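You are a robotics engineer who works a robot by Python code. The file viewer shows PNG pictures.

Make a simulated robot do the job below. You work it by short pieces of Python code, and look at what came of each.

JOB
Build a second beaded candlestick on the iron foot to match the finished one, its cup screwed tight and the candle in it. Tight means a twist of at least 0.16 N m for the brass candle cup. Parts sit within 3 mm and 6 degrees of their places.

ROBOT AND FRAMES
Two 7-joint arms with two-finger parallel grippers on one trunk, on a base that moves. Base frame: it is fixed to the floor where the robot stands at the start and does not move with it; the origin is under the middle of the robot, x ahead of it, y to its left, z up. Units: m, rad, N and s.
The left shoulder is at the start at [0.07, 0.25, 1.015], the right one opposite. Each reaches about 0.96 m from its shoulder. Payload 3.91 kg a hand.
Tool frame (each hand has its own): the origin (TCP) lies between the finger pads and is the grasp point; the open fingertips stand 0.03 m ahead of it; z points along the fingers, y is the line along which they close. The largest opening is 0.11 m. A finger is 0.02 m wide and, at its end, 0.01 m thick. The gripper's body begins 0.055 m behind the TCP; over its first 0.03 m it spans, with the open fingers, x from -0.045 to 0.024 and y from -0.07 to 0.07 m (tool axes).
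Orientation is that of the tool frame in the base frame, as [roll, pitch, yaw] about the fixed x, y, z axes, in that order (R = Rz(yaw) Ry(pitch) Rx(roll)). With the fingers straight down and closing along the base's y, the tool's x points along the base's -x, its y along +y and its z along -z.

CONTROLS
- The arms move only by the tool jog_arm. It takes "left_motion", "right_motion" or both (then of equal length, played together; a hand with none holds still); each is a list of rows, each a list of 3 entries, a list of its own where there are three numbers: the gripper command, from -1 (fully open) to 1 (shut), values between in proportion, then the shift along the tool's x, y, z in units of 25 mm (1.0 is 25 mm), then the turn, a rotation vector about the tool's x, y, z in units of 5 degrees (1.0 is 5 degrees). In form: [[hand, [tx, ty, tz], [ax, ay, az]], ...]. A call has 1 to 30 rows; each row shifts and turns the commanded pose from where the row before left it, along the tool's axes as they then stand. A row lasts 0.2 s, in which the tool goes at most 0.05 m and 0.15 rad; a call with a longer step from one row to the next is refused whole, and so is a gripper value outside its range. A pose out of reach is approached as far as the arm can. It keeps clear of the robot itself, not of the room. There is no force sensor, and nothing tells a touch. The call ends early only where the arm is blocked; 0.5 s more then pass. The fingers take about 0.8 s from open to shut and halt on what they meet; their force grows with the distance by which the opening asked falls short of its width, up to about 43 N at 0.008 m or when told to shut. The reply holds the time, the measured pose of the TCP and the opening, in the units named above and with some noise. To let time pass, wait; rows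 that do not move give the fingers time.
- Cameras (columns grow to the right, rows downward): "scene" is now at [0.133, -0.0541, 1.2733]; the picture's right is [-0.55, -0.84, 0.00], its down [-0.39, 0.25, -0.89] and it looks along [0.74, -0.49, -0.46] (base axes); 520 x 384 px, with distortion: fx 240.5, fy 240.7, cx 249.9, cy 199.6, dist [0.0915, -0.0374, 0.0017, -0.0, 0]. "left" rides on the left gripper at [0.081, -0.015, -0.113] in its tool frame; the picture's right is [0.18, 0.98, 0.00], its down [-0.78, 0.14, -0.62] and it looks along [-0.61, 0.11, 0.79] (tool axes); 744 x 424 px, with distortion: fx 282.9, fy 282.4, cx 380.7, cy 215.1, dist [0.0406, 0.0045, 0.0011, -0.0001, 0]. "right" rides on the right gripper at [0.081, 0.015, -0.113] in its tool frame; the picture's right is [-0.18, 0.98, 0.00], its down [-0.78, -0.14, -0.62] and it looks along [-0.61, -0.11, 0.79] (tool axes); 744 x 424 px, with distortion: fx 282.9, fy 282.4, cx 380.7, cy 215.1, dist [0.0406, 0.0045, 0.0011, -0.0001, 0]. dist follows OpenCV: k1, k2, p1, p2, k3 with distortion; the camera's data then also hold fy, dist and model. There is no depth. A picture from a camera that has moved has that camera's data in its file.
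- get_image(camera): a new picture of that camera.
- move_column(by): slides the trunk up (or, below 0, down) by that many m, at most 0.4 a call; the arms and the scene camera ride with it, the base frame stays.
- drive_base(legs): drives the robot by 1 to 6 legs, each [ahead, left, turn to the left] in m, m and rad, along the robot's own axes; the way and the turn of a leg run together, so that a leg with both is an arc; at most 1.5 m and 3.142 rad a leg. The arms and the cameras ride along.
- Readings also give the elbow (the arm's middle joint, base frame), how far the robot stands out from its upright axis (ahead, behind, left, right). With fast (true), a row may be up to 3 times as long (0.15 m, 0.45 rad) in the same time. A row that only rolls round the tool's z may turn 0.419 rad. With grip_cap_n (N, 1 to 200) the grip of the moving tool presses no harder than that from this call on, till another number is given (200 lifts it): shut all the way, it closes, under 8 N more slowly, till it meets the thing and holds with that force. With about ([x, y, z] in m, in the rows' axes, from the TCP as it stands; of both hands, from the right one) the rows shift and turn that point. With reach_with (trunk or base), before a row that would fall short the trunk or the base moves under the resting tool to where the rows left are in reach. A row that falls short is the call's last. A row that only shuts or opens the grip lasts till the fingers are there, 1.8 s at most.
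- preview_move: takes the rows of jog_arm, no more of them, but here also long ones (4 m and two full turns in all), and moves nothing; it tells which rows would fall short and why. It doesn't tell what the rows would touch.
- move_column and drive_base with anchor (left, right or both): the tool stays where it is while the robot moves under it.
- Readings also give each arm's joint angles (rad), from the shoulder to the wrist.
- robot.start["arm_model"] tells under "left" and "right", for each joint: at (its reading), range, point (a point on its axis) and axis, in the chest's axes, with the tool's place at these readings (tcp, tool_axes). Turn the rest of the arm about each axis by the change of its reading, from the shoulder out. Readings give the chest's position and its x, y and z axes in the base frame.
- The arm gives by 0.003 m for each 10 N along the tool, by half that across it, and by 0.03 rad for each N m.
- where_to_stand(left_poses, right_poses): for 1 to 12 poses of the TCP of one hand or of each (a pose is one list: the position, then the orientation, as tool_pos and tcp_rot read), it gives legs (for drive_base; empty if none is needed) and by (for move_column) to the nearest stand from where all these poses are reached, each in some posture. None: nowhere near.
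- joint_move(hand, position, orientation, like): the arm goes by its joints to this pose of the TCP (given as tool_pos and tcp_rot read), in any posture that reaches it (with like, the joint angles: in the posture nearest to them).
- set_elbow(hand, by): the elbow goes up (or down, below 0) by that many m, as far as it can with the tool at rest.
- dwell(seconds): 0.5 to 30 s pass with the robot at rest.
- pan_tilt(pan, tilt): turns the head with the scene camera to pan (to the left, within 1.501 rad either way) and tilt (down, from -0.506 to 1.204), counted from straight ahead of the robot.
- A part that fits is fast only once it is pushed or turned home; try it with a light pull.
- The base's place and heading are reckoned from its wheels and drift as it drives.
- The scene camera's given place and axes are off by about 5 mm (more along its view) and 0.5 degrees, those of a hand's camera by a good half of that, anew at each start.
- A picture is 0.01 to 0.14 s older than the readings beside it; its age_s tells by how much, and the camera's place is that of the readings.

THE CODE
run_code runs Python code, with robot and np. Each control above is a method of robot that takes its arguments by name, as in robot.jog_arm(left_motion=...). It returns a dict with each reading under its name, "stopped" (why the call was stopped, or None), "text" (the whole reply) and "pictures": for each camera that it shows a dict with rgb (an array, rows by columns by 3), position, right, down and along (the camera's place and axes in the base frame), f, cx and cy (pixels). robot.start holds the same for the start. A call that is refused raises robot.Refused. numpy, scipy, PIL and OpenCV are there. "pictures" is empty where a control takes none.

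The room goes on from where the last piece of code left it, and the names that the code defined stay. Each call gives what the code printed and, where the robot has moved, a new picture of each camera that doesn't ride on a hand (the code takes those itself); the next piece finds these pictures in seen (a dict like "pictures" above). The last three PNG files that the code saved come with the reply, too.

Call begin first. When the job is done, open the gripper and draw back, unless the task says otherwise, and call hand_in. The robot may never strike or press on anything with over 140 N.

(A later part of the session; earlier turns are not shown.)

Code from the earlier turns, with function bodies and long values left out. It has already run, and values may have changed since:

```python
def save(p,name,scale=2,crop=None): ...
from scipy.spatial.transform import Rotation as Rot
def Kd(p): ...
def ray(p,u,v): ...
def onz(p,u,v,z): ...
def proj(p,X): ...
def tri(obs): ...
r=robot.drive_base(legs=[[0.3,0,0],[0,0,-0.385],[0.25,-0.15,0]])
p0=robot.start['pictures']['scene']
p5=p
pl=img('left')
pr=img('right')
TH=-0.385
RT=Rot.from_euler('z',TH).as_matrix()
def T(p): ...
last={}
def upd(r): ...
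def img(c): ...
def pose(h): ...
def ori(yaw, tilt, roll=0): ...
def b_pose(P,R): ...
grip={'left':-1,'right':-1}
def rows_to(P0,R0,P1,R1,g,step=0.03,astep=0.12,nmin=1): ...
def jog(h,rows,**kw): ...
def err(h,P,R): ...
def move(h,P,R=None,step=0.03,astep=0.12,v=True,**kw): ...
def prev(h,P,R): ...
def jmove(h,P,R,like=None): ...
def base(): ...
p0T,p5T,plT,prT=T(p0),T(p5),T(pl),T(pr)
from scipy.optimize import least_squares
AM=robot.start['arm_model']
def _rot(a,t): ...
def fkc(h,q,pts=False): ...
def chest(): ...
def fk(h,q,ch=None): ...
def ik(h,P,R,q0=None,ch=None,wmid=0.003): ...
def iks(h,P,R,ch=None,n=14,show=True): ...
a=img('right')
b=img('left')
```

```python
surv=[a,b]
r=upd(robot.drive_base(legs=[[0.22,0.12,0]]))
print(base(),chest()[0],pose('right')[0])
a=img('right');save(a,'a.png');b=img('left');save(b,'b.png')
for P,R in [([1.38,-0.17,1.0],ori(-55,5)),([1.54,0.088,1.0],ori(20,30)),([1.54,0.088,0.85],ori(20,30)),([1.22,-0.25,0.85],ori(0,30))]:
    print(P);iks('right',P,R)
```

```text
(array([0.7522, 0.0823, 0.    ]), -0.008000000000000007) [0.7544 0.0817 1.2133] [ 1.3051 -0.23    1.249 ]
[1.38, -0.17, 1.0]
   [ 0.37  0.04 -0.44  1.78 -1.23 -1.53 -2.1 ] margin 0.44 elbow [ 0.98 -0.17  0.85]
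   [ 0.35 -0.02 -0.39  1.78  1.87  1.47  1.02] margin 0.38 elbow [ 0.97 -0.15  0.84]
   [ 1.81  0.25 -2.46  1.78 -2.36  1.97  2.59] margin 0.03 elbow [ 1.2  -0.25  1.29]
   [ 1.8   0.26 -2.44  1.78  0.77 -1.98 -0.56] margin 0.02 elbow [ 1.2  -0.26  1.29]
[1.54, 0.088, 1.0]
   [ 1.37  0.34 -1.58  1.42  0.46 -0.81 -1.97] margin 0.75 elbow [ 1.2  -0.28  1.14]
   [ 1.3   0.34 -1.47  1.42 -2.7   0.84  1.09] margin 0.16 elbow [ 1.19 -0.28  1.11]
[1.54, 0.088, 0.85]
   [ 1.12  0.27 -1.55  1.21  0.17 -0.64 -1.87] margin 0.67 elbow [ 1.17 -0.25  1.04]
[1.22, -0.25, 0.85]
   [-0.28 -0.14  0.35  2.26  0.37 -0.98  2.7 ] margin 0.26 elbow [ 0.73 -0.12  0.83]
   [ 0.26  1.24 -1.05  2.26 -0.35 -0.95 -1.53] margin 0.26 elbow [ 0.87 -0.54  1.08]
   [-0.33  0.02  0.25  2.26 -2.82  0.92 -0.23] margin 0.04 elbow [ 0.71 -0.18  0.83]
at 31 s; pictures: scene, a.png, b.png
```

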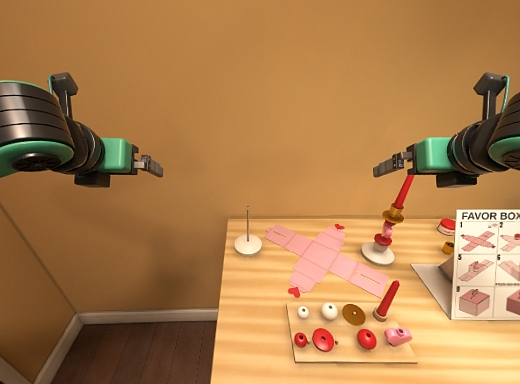

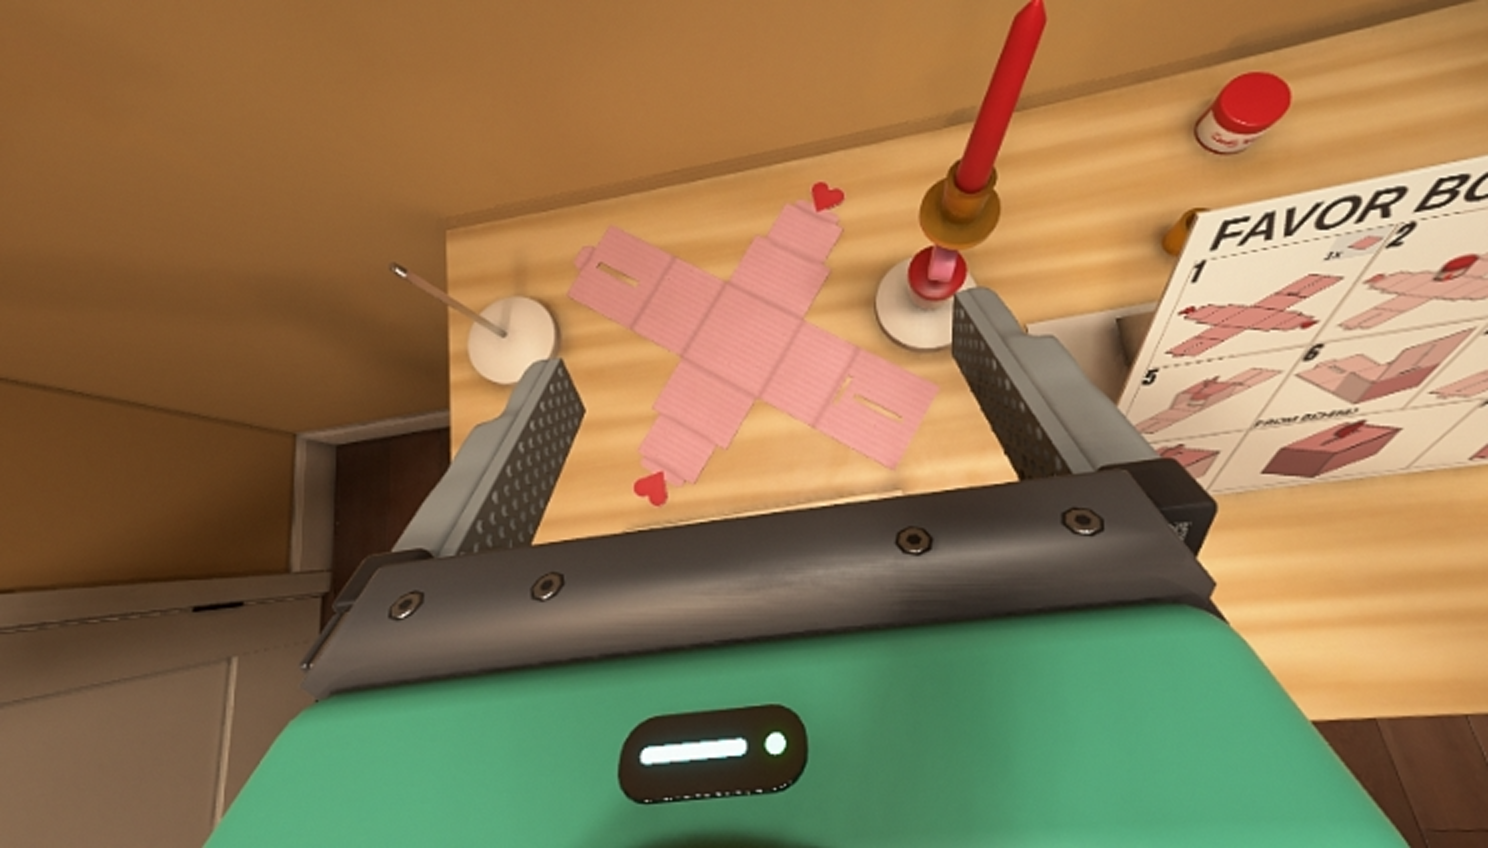

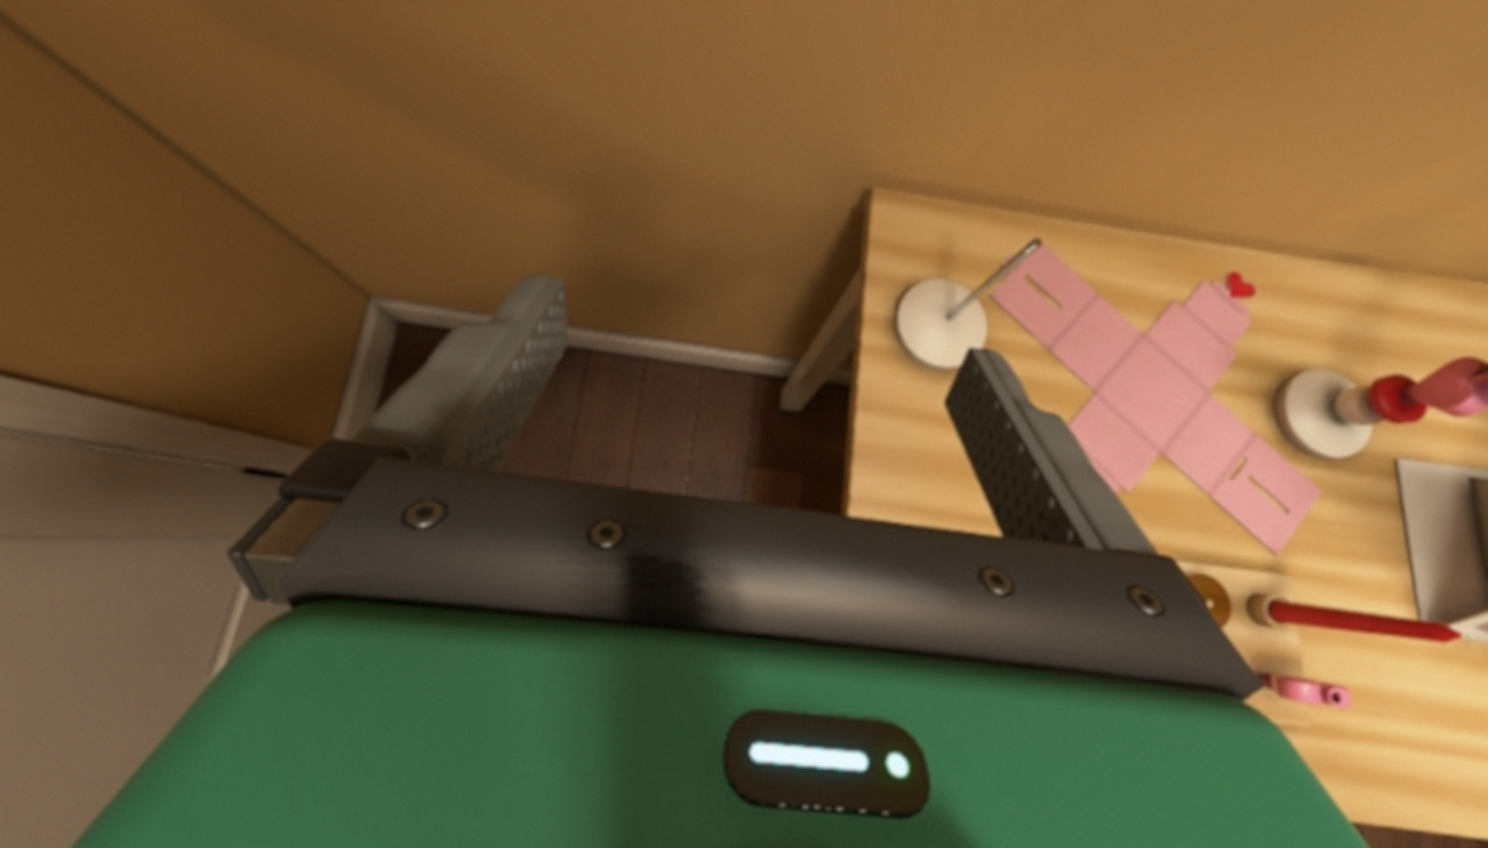

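```python
surv2=[a,b,img('scene')]
print('candle rack',tri([(surv2[2],396,281),(b,729,317)]),'fin top',tri([(surv2[0],519,0.5),(surv2[2],413,170)]))
print('rodtop',tri([(a,197,134),(b,519,121),(surv2[2],248,206)]))
iks('left',[1.45,-0.21,0.96],ori(-72,5))
prev('left',[1.42,-0.05,1.10],ori(-72,5))
```

```text
candle rack (array([ 1.2754, -0.2693,  0.9656]), [array([ 0.7, -1.2]), array([-3.1,  0.7])]) fin top (array([ 1.5112, -0.3735,  1.1346]), [array([0.3, 0.2]), array([-0.1, -0.1])])
rodtop (array([1.5396, 0.086 , 0.9901]), [array([-0.6, -1.7]), array([-1. ,  2.2]), array([ 0. , -0.2])])
   [ 1.05 -0.13 -1.29  0.87 -0.62  0.3  -1.59] margin 0.27 elbow [1.17 0.26 1.02]
   [ 1.35 -0.15 -1.94  0.87 -2.14 -0.37  0.56] margin 0.26 elbow [1.2  0.26 1.12]
   [ 0.98 -0.16 -1.15  0.87 -0.93  0.35 -1.43] margin 0.25 elbow [1.15 0.25 1.  ]
every row is in reach
at 31 s; pictures: scene
```

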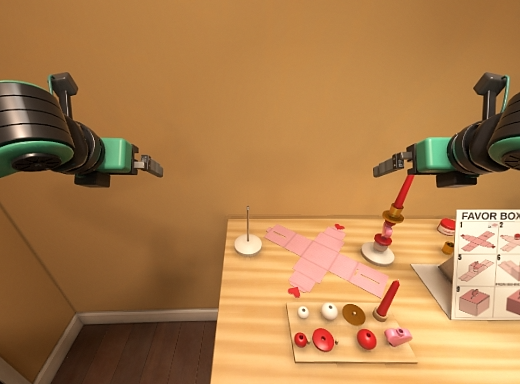

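```python
move('right',[1.22,-0.35,1.25],ori(0,40))
move('left',[1.42,-0.08,1.10],ori(-72,5))
print(RT.T@np.array(last['left_elbow']))
b=img('left');save(b,'b.png')
prev('left',[1.44,-0.19,0.97],ori(-72,5))
```

```text
right at [ 1.2176 -0.3492  1.2496] err [ 2.4 -0.8  0.4] [-0.2 -0.  -0. ] q [2.114, 1.623, -1.543, 2.314, 1.377, -1.337, -2.426]
left at [ 1.4235 -0.0796  1.1008] err [-3.5 -0.4 -0.8] [-0.1 -0.1 -0.1] q [1.478, 0.311, -1.679, 1.487, 0.637, 0.087, -2.295]
[1.2058 0.4337 1.1743]
every row is in reach
at 36 s; pictures: scene, b.png
```

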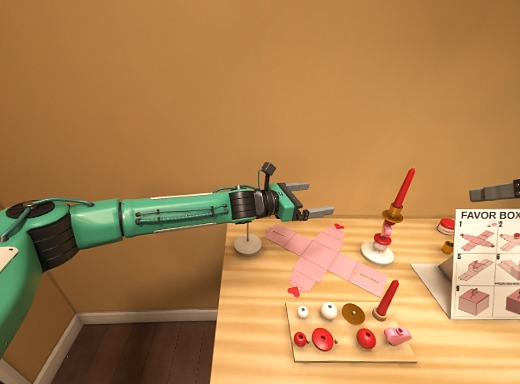

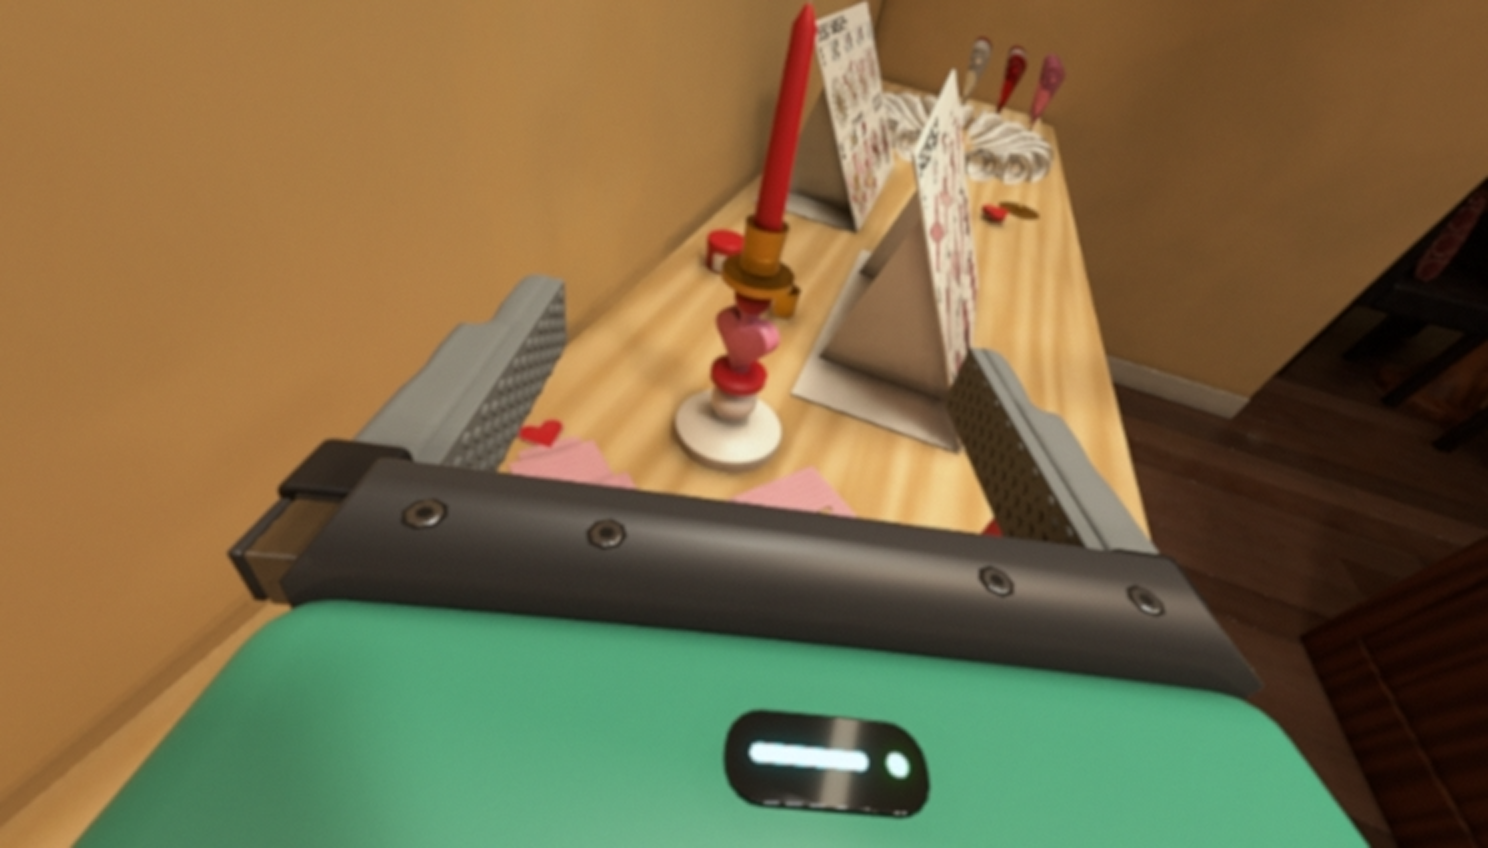

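```python
move('left',[1.43,-0.16,1.06],ori(-72,5))
move('left',[1.44,-0.20,0.94],ori(-72,3))
print(RT.T@np.array(last['left_elbow']),chest()[0],base())
f1=img('left');save(f1,'b.png',4,(280,0,480,260))
prev('left',[1.45,-0.23,0.89],ori(-72,0))
```

```text
left at [ 1.4284 -0.1612  1.0596] err [1.6 1.2 0.4] [ 0.  -0.1 -0. ] q [1.375, 0.11, -1.639, 1.285, 0.565, 0.08, -2.307]
left at [ 1.4413 -0.1986  0.9425] err [-1.3 -1.4 -2.5] [-0.  -0.1  0.1] q [1.18, -0.072, -1.662, 0.923, 0.553, 0.302, -2.442]
[1.1882 0.2825 1.0626] [0.7543 0.081  1.2131] (array([0.7521, 0.0823, 0.    ]), -0.008000000000000007)
every row is in reach
at 39 s; pictures: scene, b.png
```

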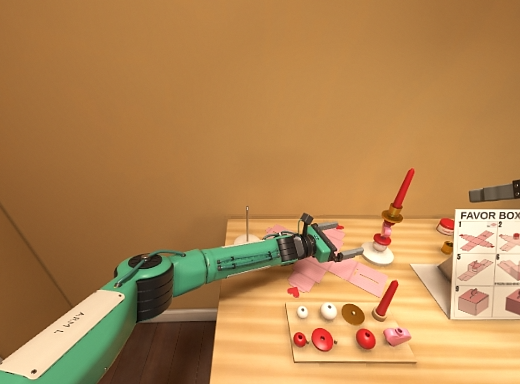

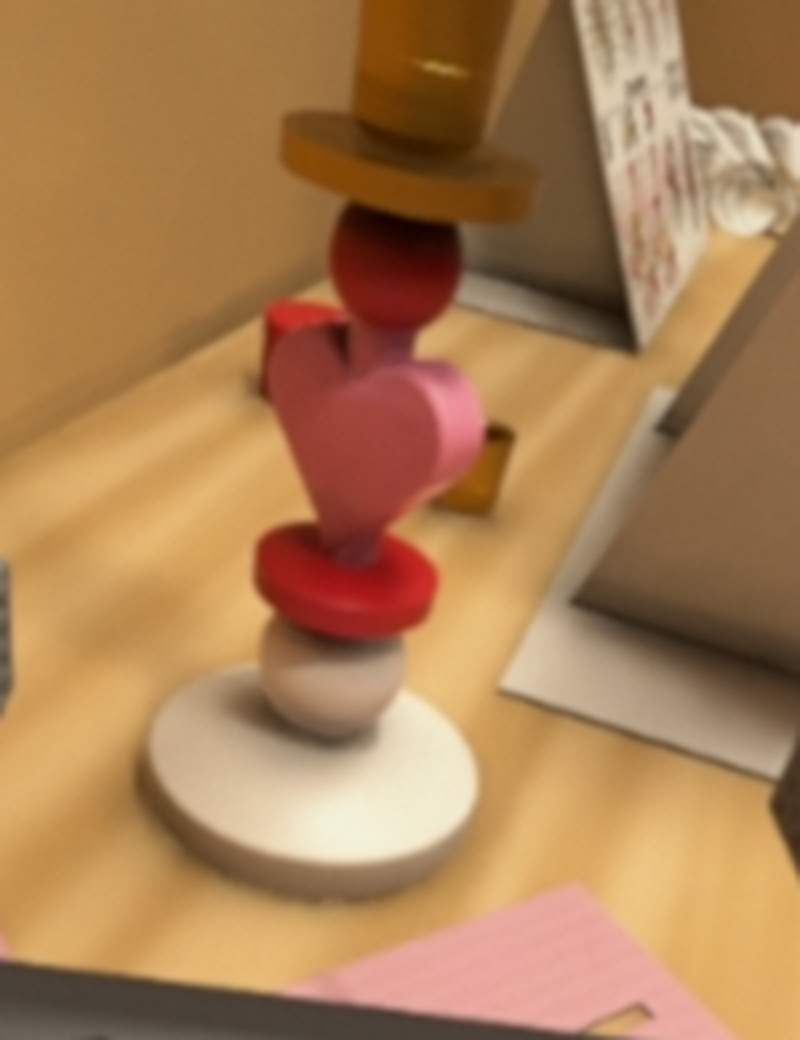

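```python
move('left',[1.46,-0.25,0.895],ori(-72,0))
f2=img('left');save(f2,'b.png',4,(260,0,500,280))
move('left',[1.46,-0.25,1.0],ori(-72,0))
f3=img('left');save(f3,'c.png',4,(260,0,500,280))
```

```text
left at [ 1.4586 -0.2431  0.9001] err [ 1.4 -6.9 -5.1] [-0.  -0.   0.1] q [1.108, -0.356, -1.73, 0.384, 0.501, 0.583, -2.344]
left at [ 1.4571 -0.2496  0.9975] err [ 2.9 -0.4  2.5] [-0.3 -0.3 -0.1] q [1.257, -0.218, -1.667, 0.747, 0.559, 0.342, -2.353]
at 41 s; pictures: scene, b.png, c.png
```

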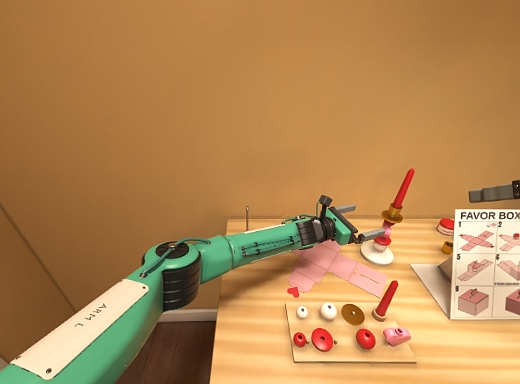

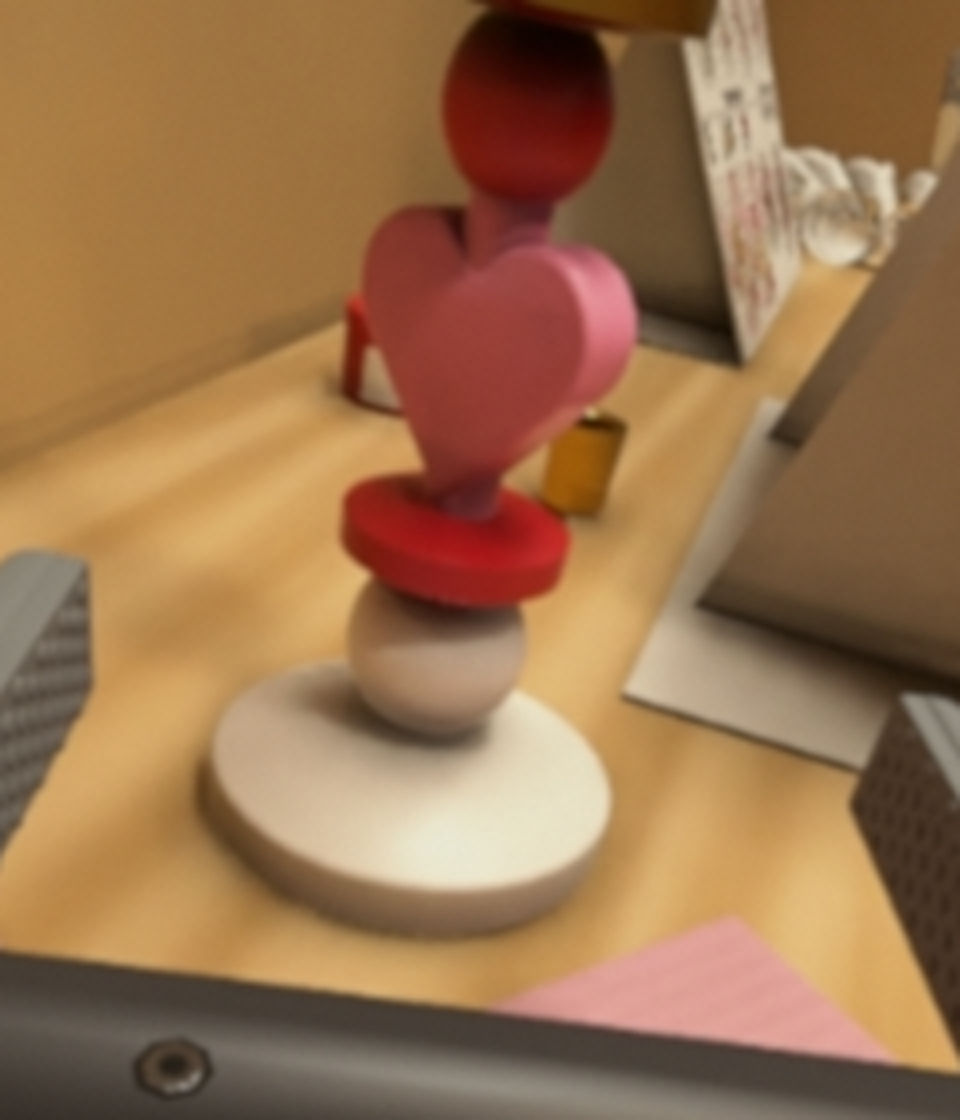

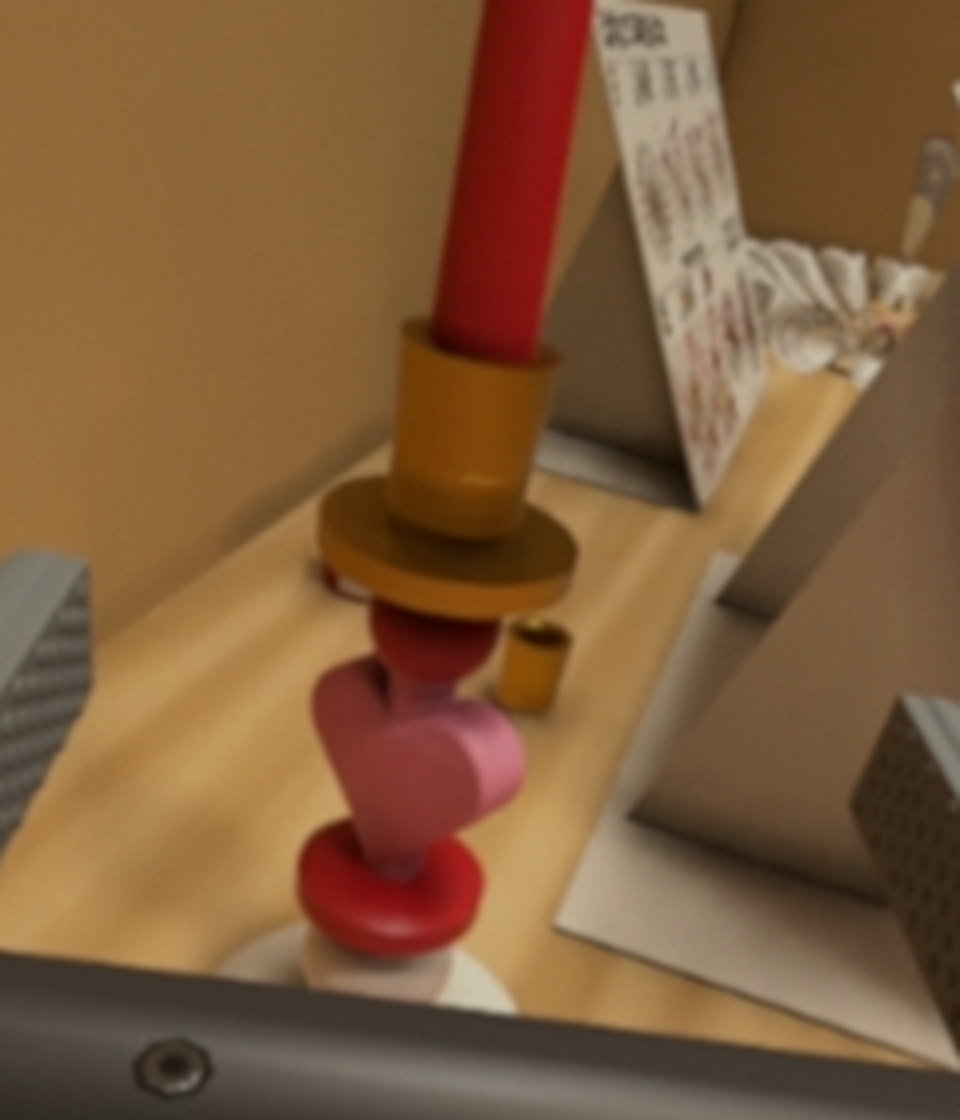

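```python
def px(u,v,s,o=(0,0)): return ((u+.5)/s-.5+o[0],(v+.5)/s-.5+o[1])
def width(p,a,b,X):
    o,r1=ray(p,*a);_,r2=ray(p,*b);return 2*np.linalg.norm(X-o)*np.sin(np.arccos(r1@r2)/2)
def onaxis(p,uv,xy):
    o,r=ray(p,*uv);s=(np.array(xy)-o[:2])@r[:2]/(r[:2]@r[:2]);return o+s*r
o1,o2=(280,0),(260,0)
W,e=tri([(f1,*px(334,668,4,o1)),(f2,*px(437,652,4,o2)),(surv2[2],379,247.5)]);print(W,e,width(f2,px(348,640,4,o2),px(526,664,4,o2),W))
Rb,e=tri([(f1,*px(396,262,4,o1)),(f2,*px(528,105,4,o2)),(f3,*px(436,620,4,o2))]);print(Rb,e,width(f2,px(444,93,4,o2),px(612,117,4,o2),Rb))
ax=W[:2]
for nm,p,a_,b_ in [('disc',f2,(341,520),(570,555)),('foot',f2,(211,735),(611,800)),('pan',f3,(319,510),(578,555)),('cuptop',f3,(402,328),(560,355)),('cupbot',f3,(388,500),(524,520)),('candle',f3,(437,300),(547,318))]:
    A,B=px(*a_,4,o2),px(*b_,4,o2);X=onaxis(p,(np.array(A)+B)/2,ax);print(nm,X,width(p,A,B,X))
move('left',[1.40,-0.10,1.12],ori(-72,5))
move('left',[1.30,0.25,1.15],ori(-30,30))
move('right',[1.25,-0.14,1.10],ori(0,40))
move('right',[1.22,-0.14,0.98],ori(0,30))
k1=img('right');save(k1,'a.png',2)
```

```text
[ 1.4977 -0.3617  0.8537] [array([0.7, 3.1]), array([1.5, 3.7]), array([ 0.6, -2. ])] 0.04170590081928275
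[ 1.5027 -0.3697  0.962 ] [array([-0.3, -1. ]), array([-0.1,  0.8]), array([0.3, 0.4])] 0.030315900793420652
disc [ 1.5    -0.3611  0.8851] 0.04984330990797865
foot [ 1.501  -0.3608  0.8244] 0.09921722927611776
pan [ 1.5011 -0.3607  0.987 ] 0.05469413191135843
cuptop [ 1.501  -0.3608  1.0248] 0.030134496931928552
cupbot [ 1.5004 -0.3609  0.992 ] 0.02838776184666812
candle [ 1.5    -0.361   1.0306] 0.02063231422840639
left at [ 1.3958 -0.0998  1.1197] err [ 4.2 -0.2  0.3] [ 0.3  0.1 -0.2] q [1.438, 0.295, -1.593, 1.56, 0.565, -0.026, -2.264]
left at [1.304  0.2502 1.1503] err [-4.  -0.2 -0.3] [0.1 0.3 0.3] q [1.518, 1.087, -1.408, 2.339, 0.829, -0.93, -2.176]
right at [ 1.252  -0.1377  1.0994] err [-2.  -2.3  0.6] [-0.1  0.3  0.3] q [1.831, 1.025, -1.808, 2.496, 0.75, -1.407, -1.555]
right at [ 1.2476 -0.1409  1.0798] err [-27.6   0.9 -99.8] [ 0.  -8.1 -0. ] q [1.777, 1.035, -1.841, 2.519, 0.635, -1.403, -1.524]
at 49 s; pictures: scene, a.png
```

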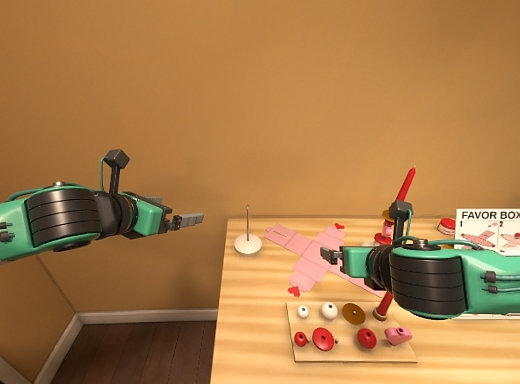

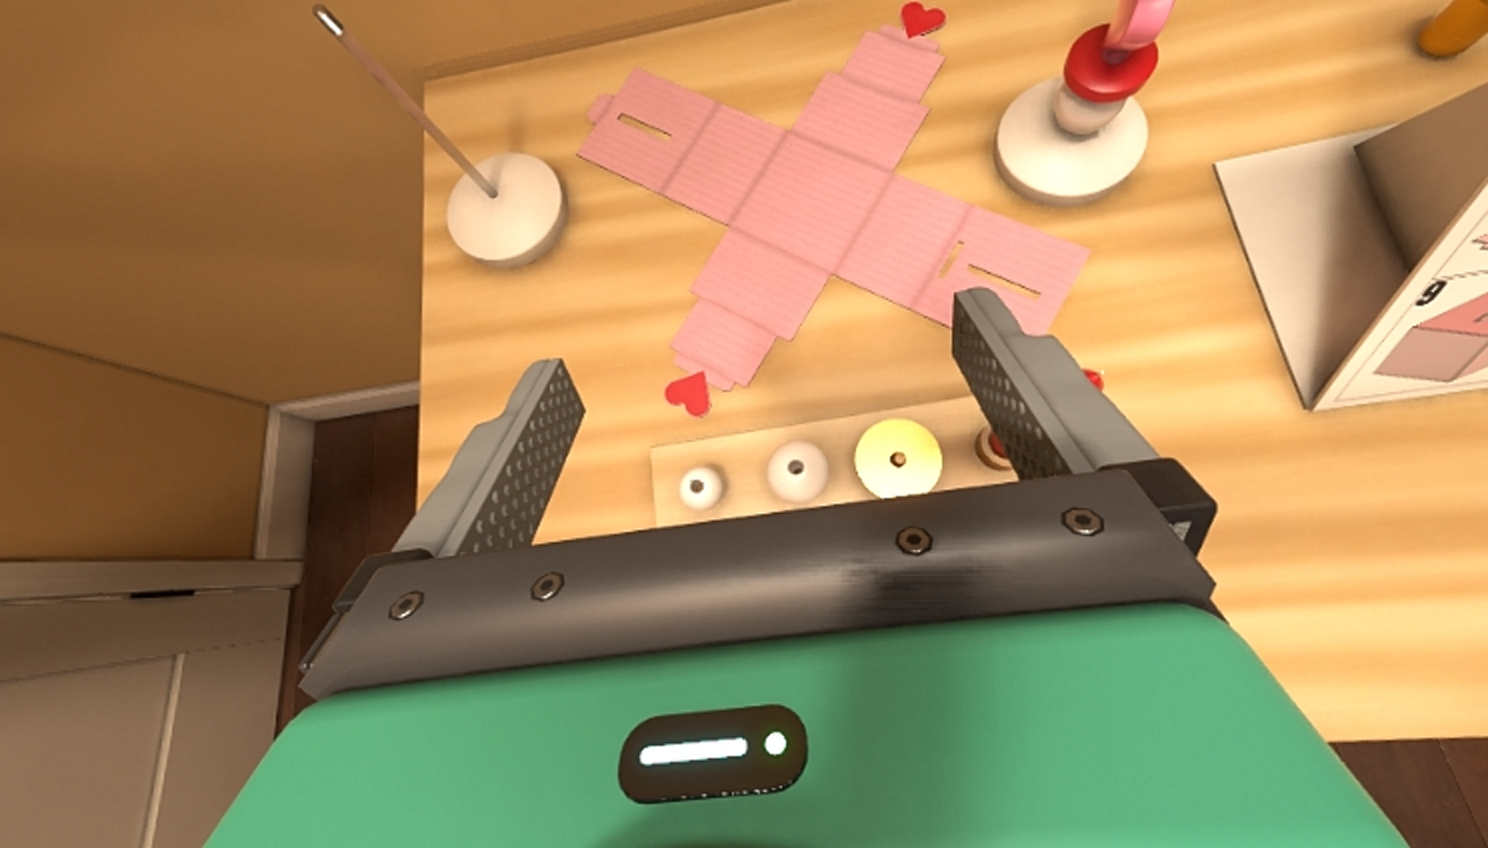

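```python
r=upd(robot.drive_base(legs=[[-0.09,0.07,0]]))
print(base(),pose('right')[0],pose('left')[0])
move('right',[1.17,-0.14,1.02],ori(0,35))
k1=img('right');save(k1,'a.png',2)
move('right',[1.17,-0.14,0.92],ori(0,25))
k2=img('right');save(k2,'b.png',3,(170,40,620,290))
print(RT.T@np.array(last['right_elbow']))
```

```text
(array([0.6559, 0.1557, 0.    ]), -0.008000000000000007) [ 1.1532 -0.0741  1.0808] [1.2112 0.3162 1.1516]
right at [ 1.1683 -0.1392  1.0199] err [ 1.7 -0.8  0.1] [0.2 0.1 0.2] q [1.632, 1.232, -1.941, 2.452, 0.342, -1.18, -1.585]
right at [ 1.1706 -0.1412  0.9198] err [-0.6  1.2  0.2] [-0.2  0.1 -0.3] q [1.328, 1.152, -2.047, 2.32, -0.271, -1.176, -1.276]
[ 0.8961 -0.4573  1.1612]
at 53 s; pictures: scene, a.png, b.png
```

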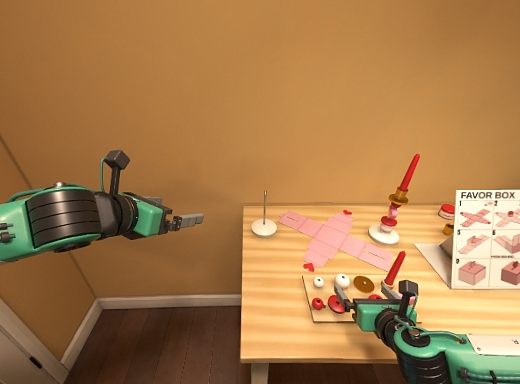

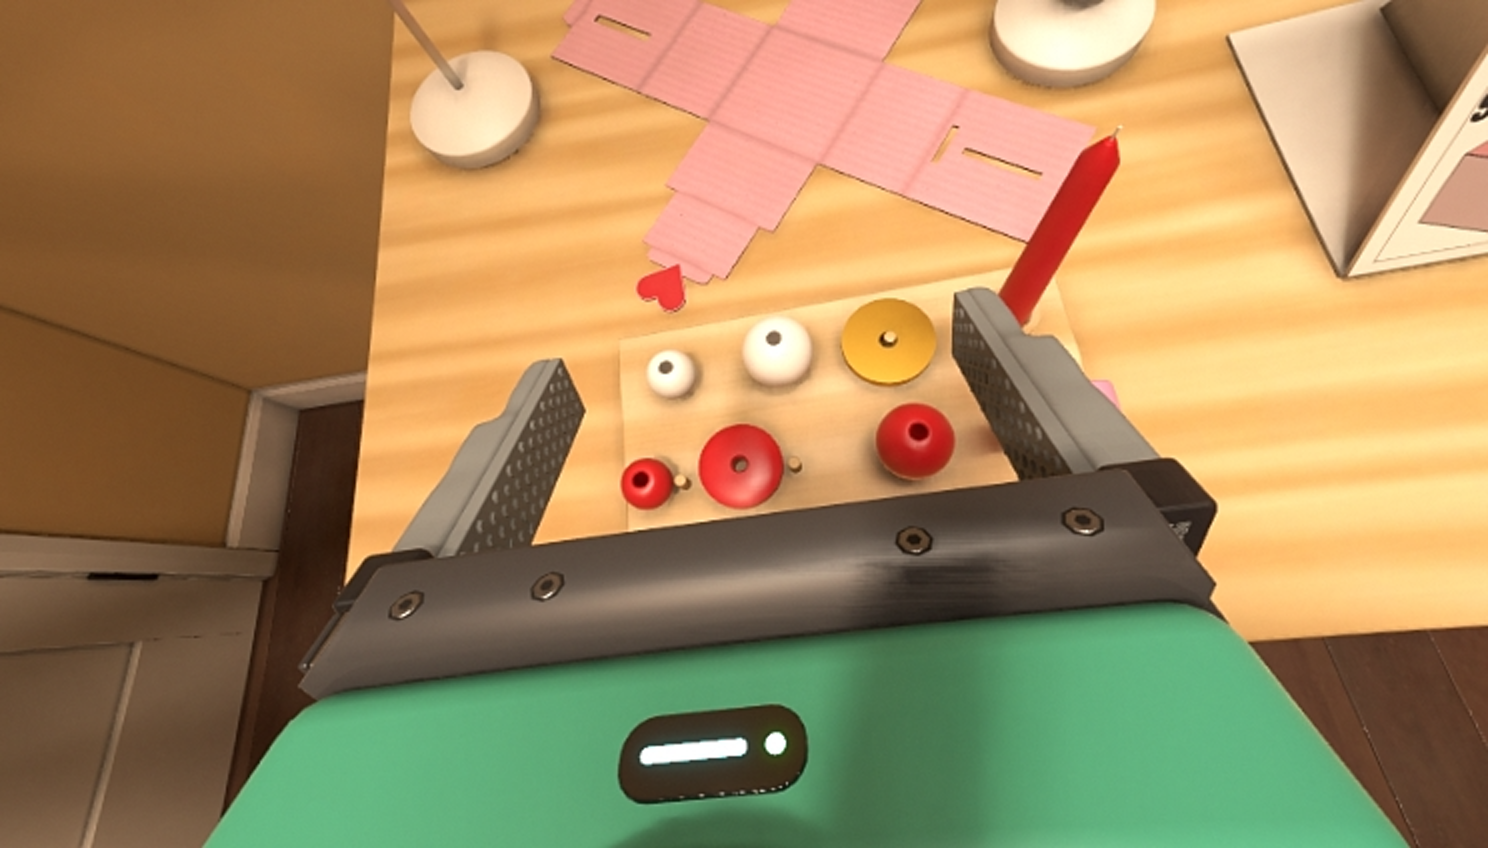

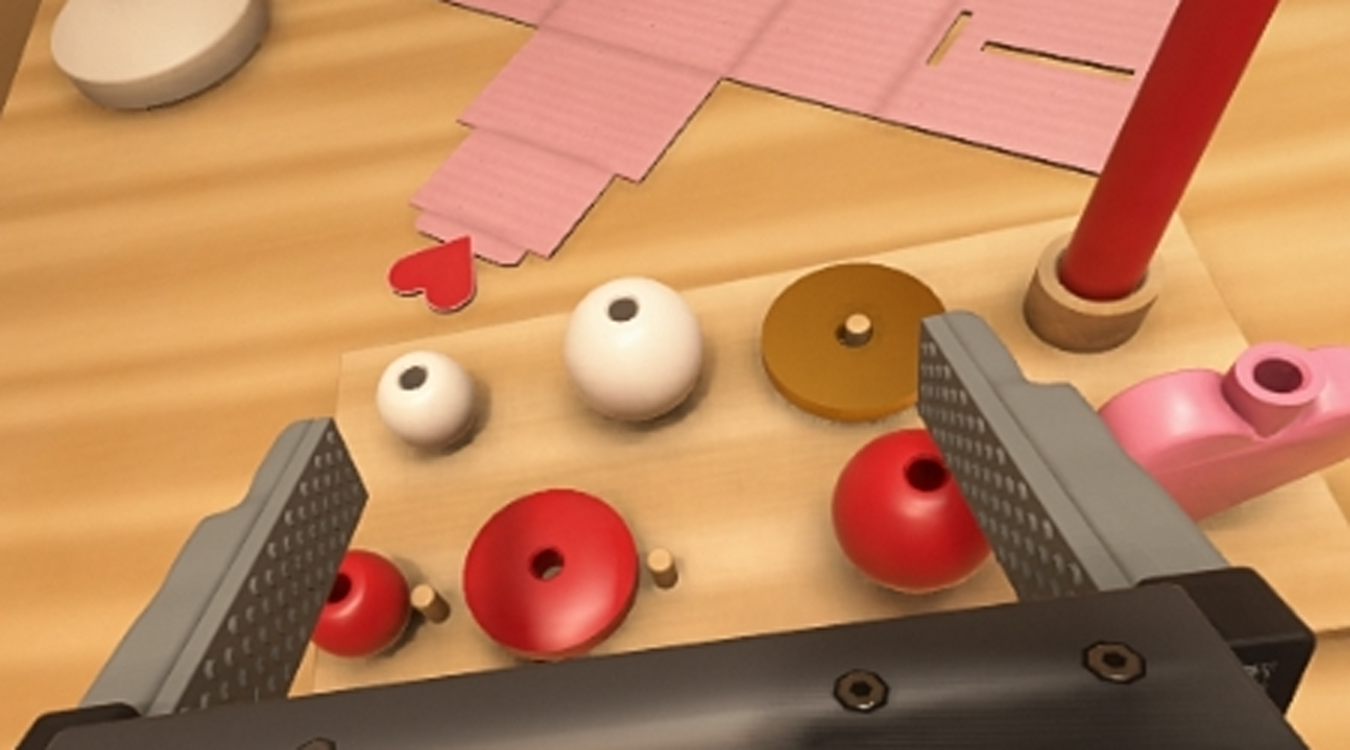

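```python
R45=ori(0,45)
def goto(h,P,R,tol=0.5,n=3,v=True,**kw):
    r=move(h,P,R,v=False,**kw)
    for i in range(n):
        e,a=err(h,P,R)
        if r['stopped'] or np.linalg.norm(e)>15 or (np.linalg.norm(e)<tol and np.linalg.norm(a)<0.3): break
        r=move(h,P,R,v=False)
    if v: print(h,'at',pose(h)[0],'err',*[np.round(e,1) for e in err(h,P,R)],'q',np.round(last[h+'_joint angles'],2),'open',last[h+'_opening'])
    return r
goto('right',[1.20,-0.14,0.98],R45)
for i in range(5):
    q=img('right');print(pose('right')[0],last['right_tcp_rot'],q['position'],q['along'],q['age_s'])
V=[q]
for P in ([1.20,-0.07,0.93],[1.22,-0.17,0.93],[1.17,-0.12,0.93]):
    goto('right',P,R45);V.append(img('right'))
save(V[0],'a.png');save(V[1],'b.png');save(V[2],'c.png')
```

```text
right at [ 1.1981 -0.14    0.9786] err [ 1.9 -0.   1.4] [-0.   0.1  0.3] q [ 1.64  1.15 -1.97  2.3   0.53 -1.1  -1.66] open 0.1103
[ 1.1981 -0.14    0.9786] [-3.141, -0.787, -0.39] [ 1.1752 -0.1544  1.1149] [ 0.1324  0.1088 -0.9852] 0.022
[ 1.1981 -0.14    0.9786] [-3.141, -0.787, -0.39] [ 1.1752 -0.1544  1.1149] [ 0.1324  0.1088 -0.9852] 0.022
[ 1.1981 -0.14    0.9786] [-3.141, -0.787, -0.39] [ 1.1752 -0.1544  1.1149] [ 0.1324  0.1088 -0.9852] 0.022
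[ 1.1981 -0.14    0.9786] [-3.141, -0.787, -0.39] [ 1.1752 -0.1544  1.1149] [ 0.1324  0.1088 -0.9852] 0.022
[ 1.1981 -0.14    0.9786] [-3.141, -0.787, -0.39] [ 1.1752 -0.1544  1.1149] [ 0.1324  0.1088 -0.9852] 0.022
right at [ 1.1974 -0.0697  0.9297] err [ 2.6 -0.3  0.3] [ 0.  -0.   0.3] q [ 1.5   0.92 -1.97  2.25  0.4  -1.22 -1.46] open 0.1103
right at [ 1.2198 -0.1723  0.9306] err [ 0.2  2.3 -0.6] [-0.   0.2  0.1] q [ 1.56  1.17 -2.02  2.18  0.44 -0.96 -1.65] open 0.1103
right at [ 1.1689 -0.1227  0.9297] err [1.1 2.7 0.3] [-0.  -0.1  0. ] q [ 1.5   1.1  -2.02  2.33  0.34 -1.14 -1.52] open 0.1103
at 65 s; pictures: scene, a.png, b.png, c.png
```

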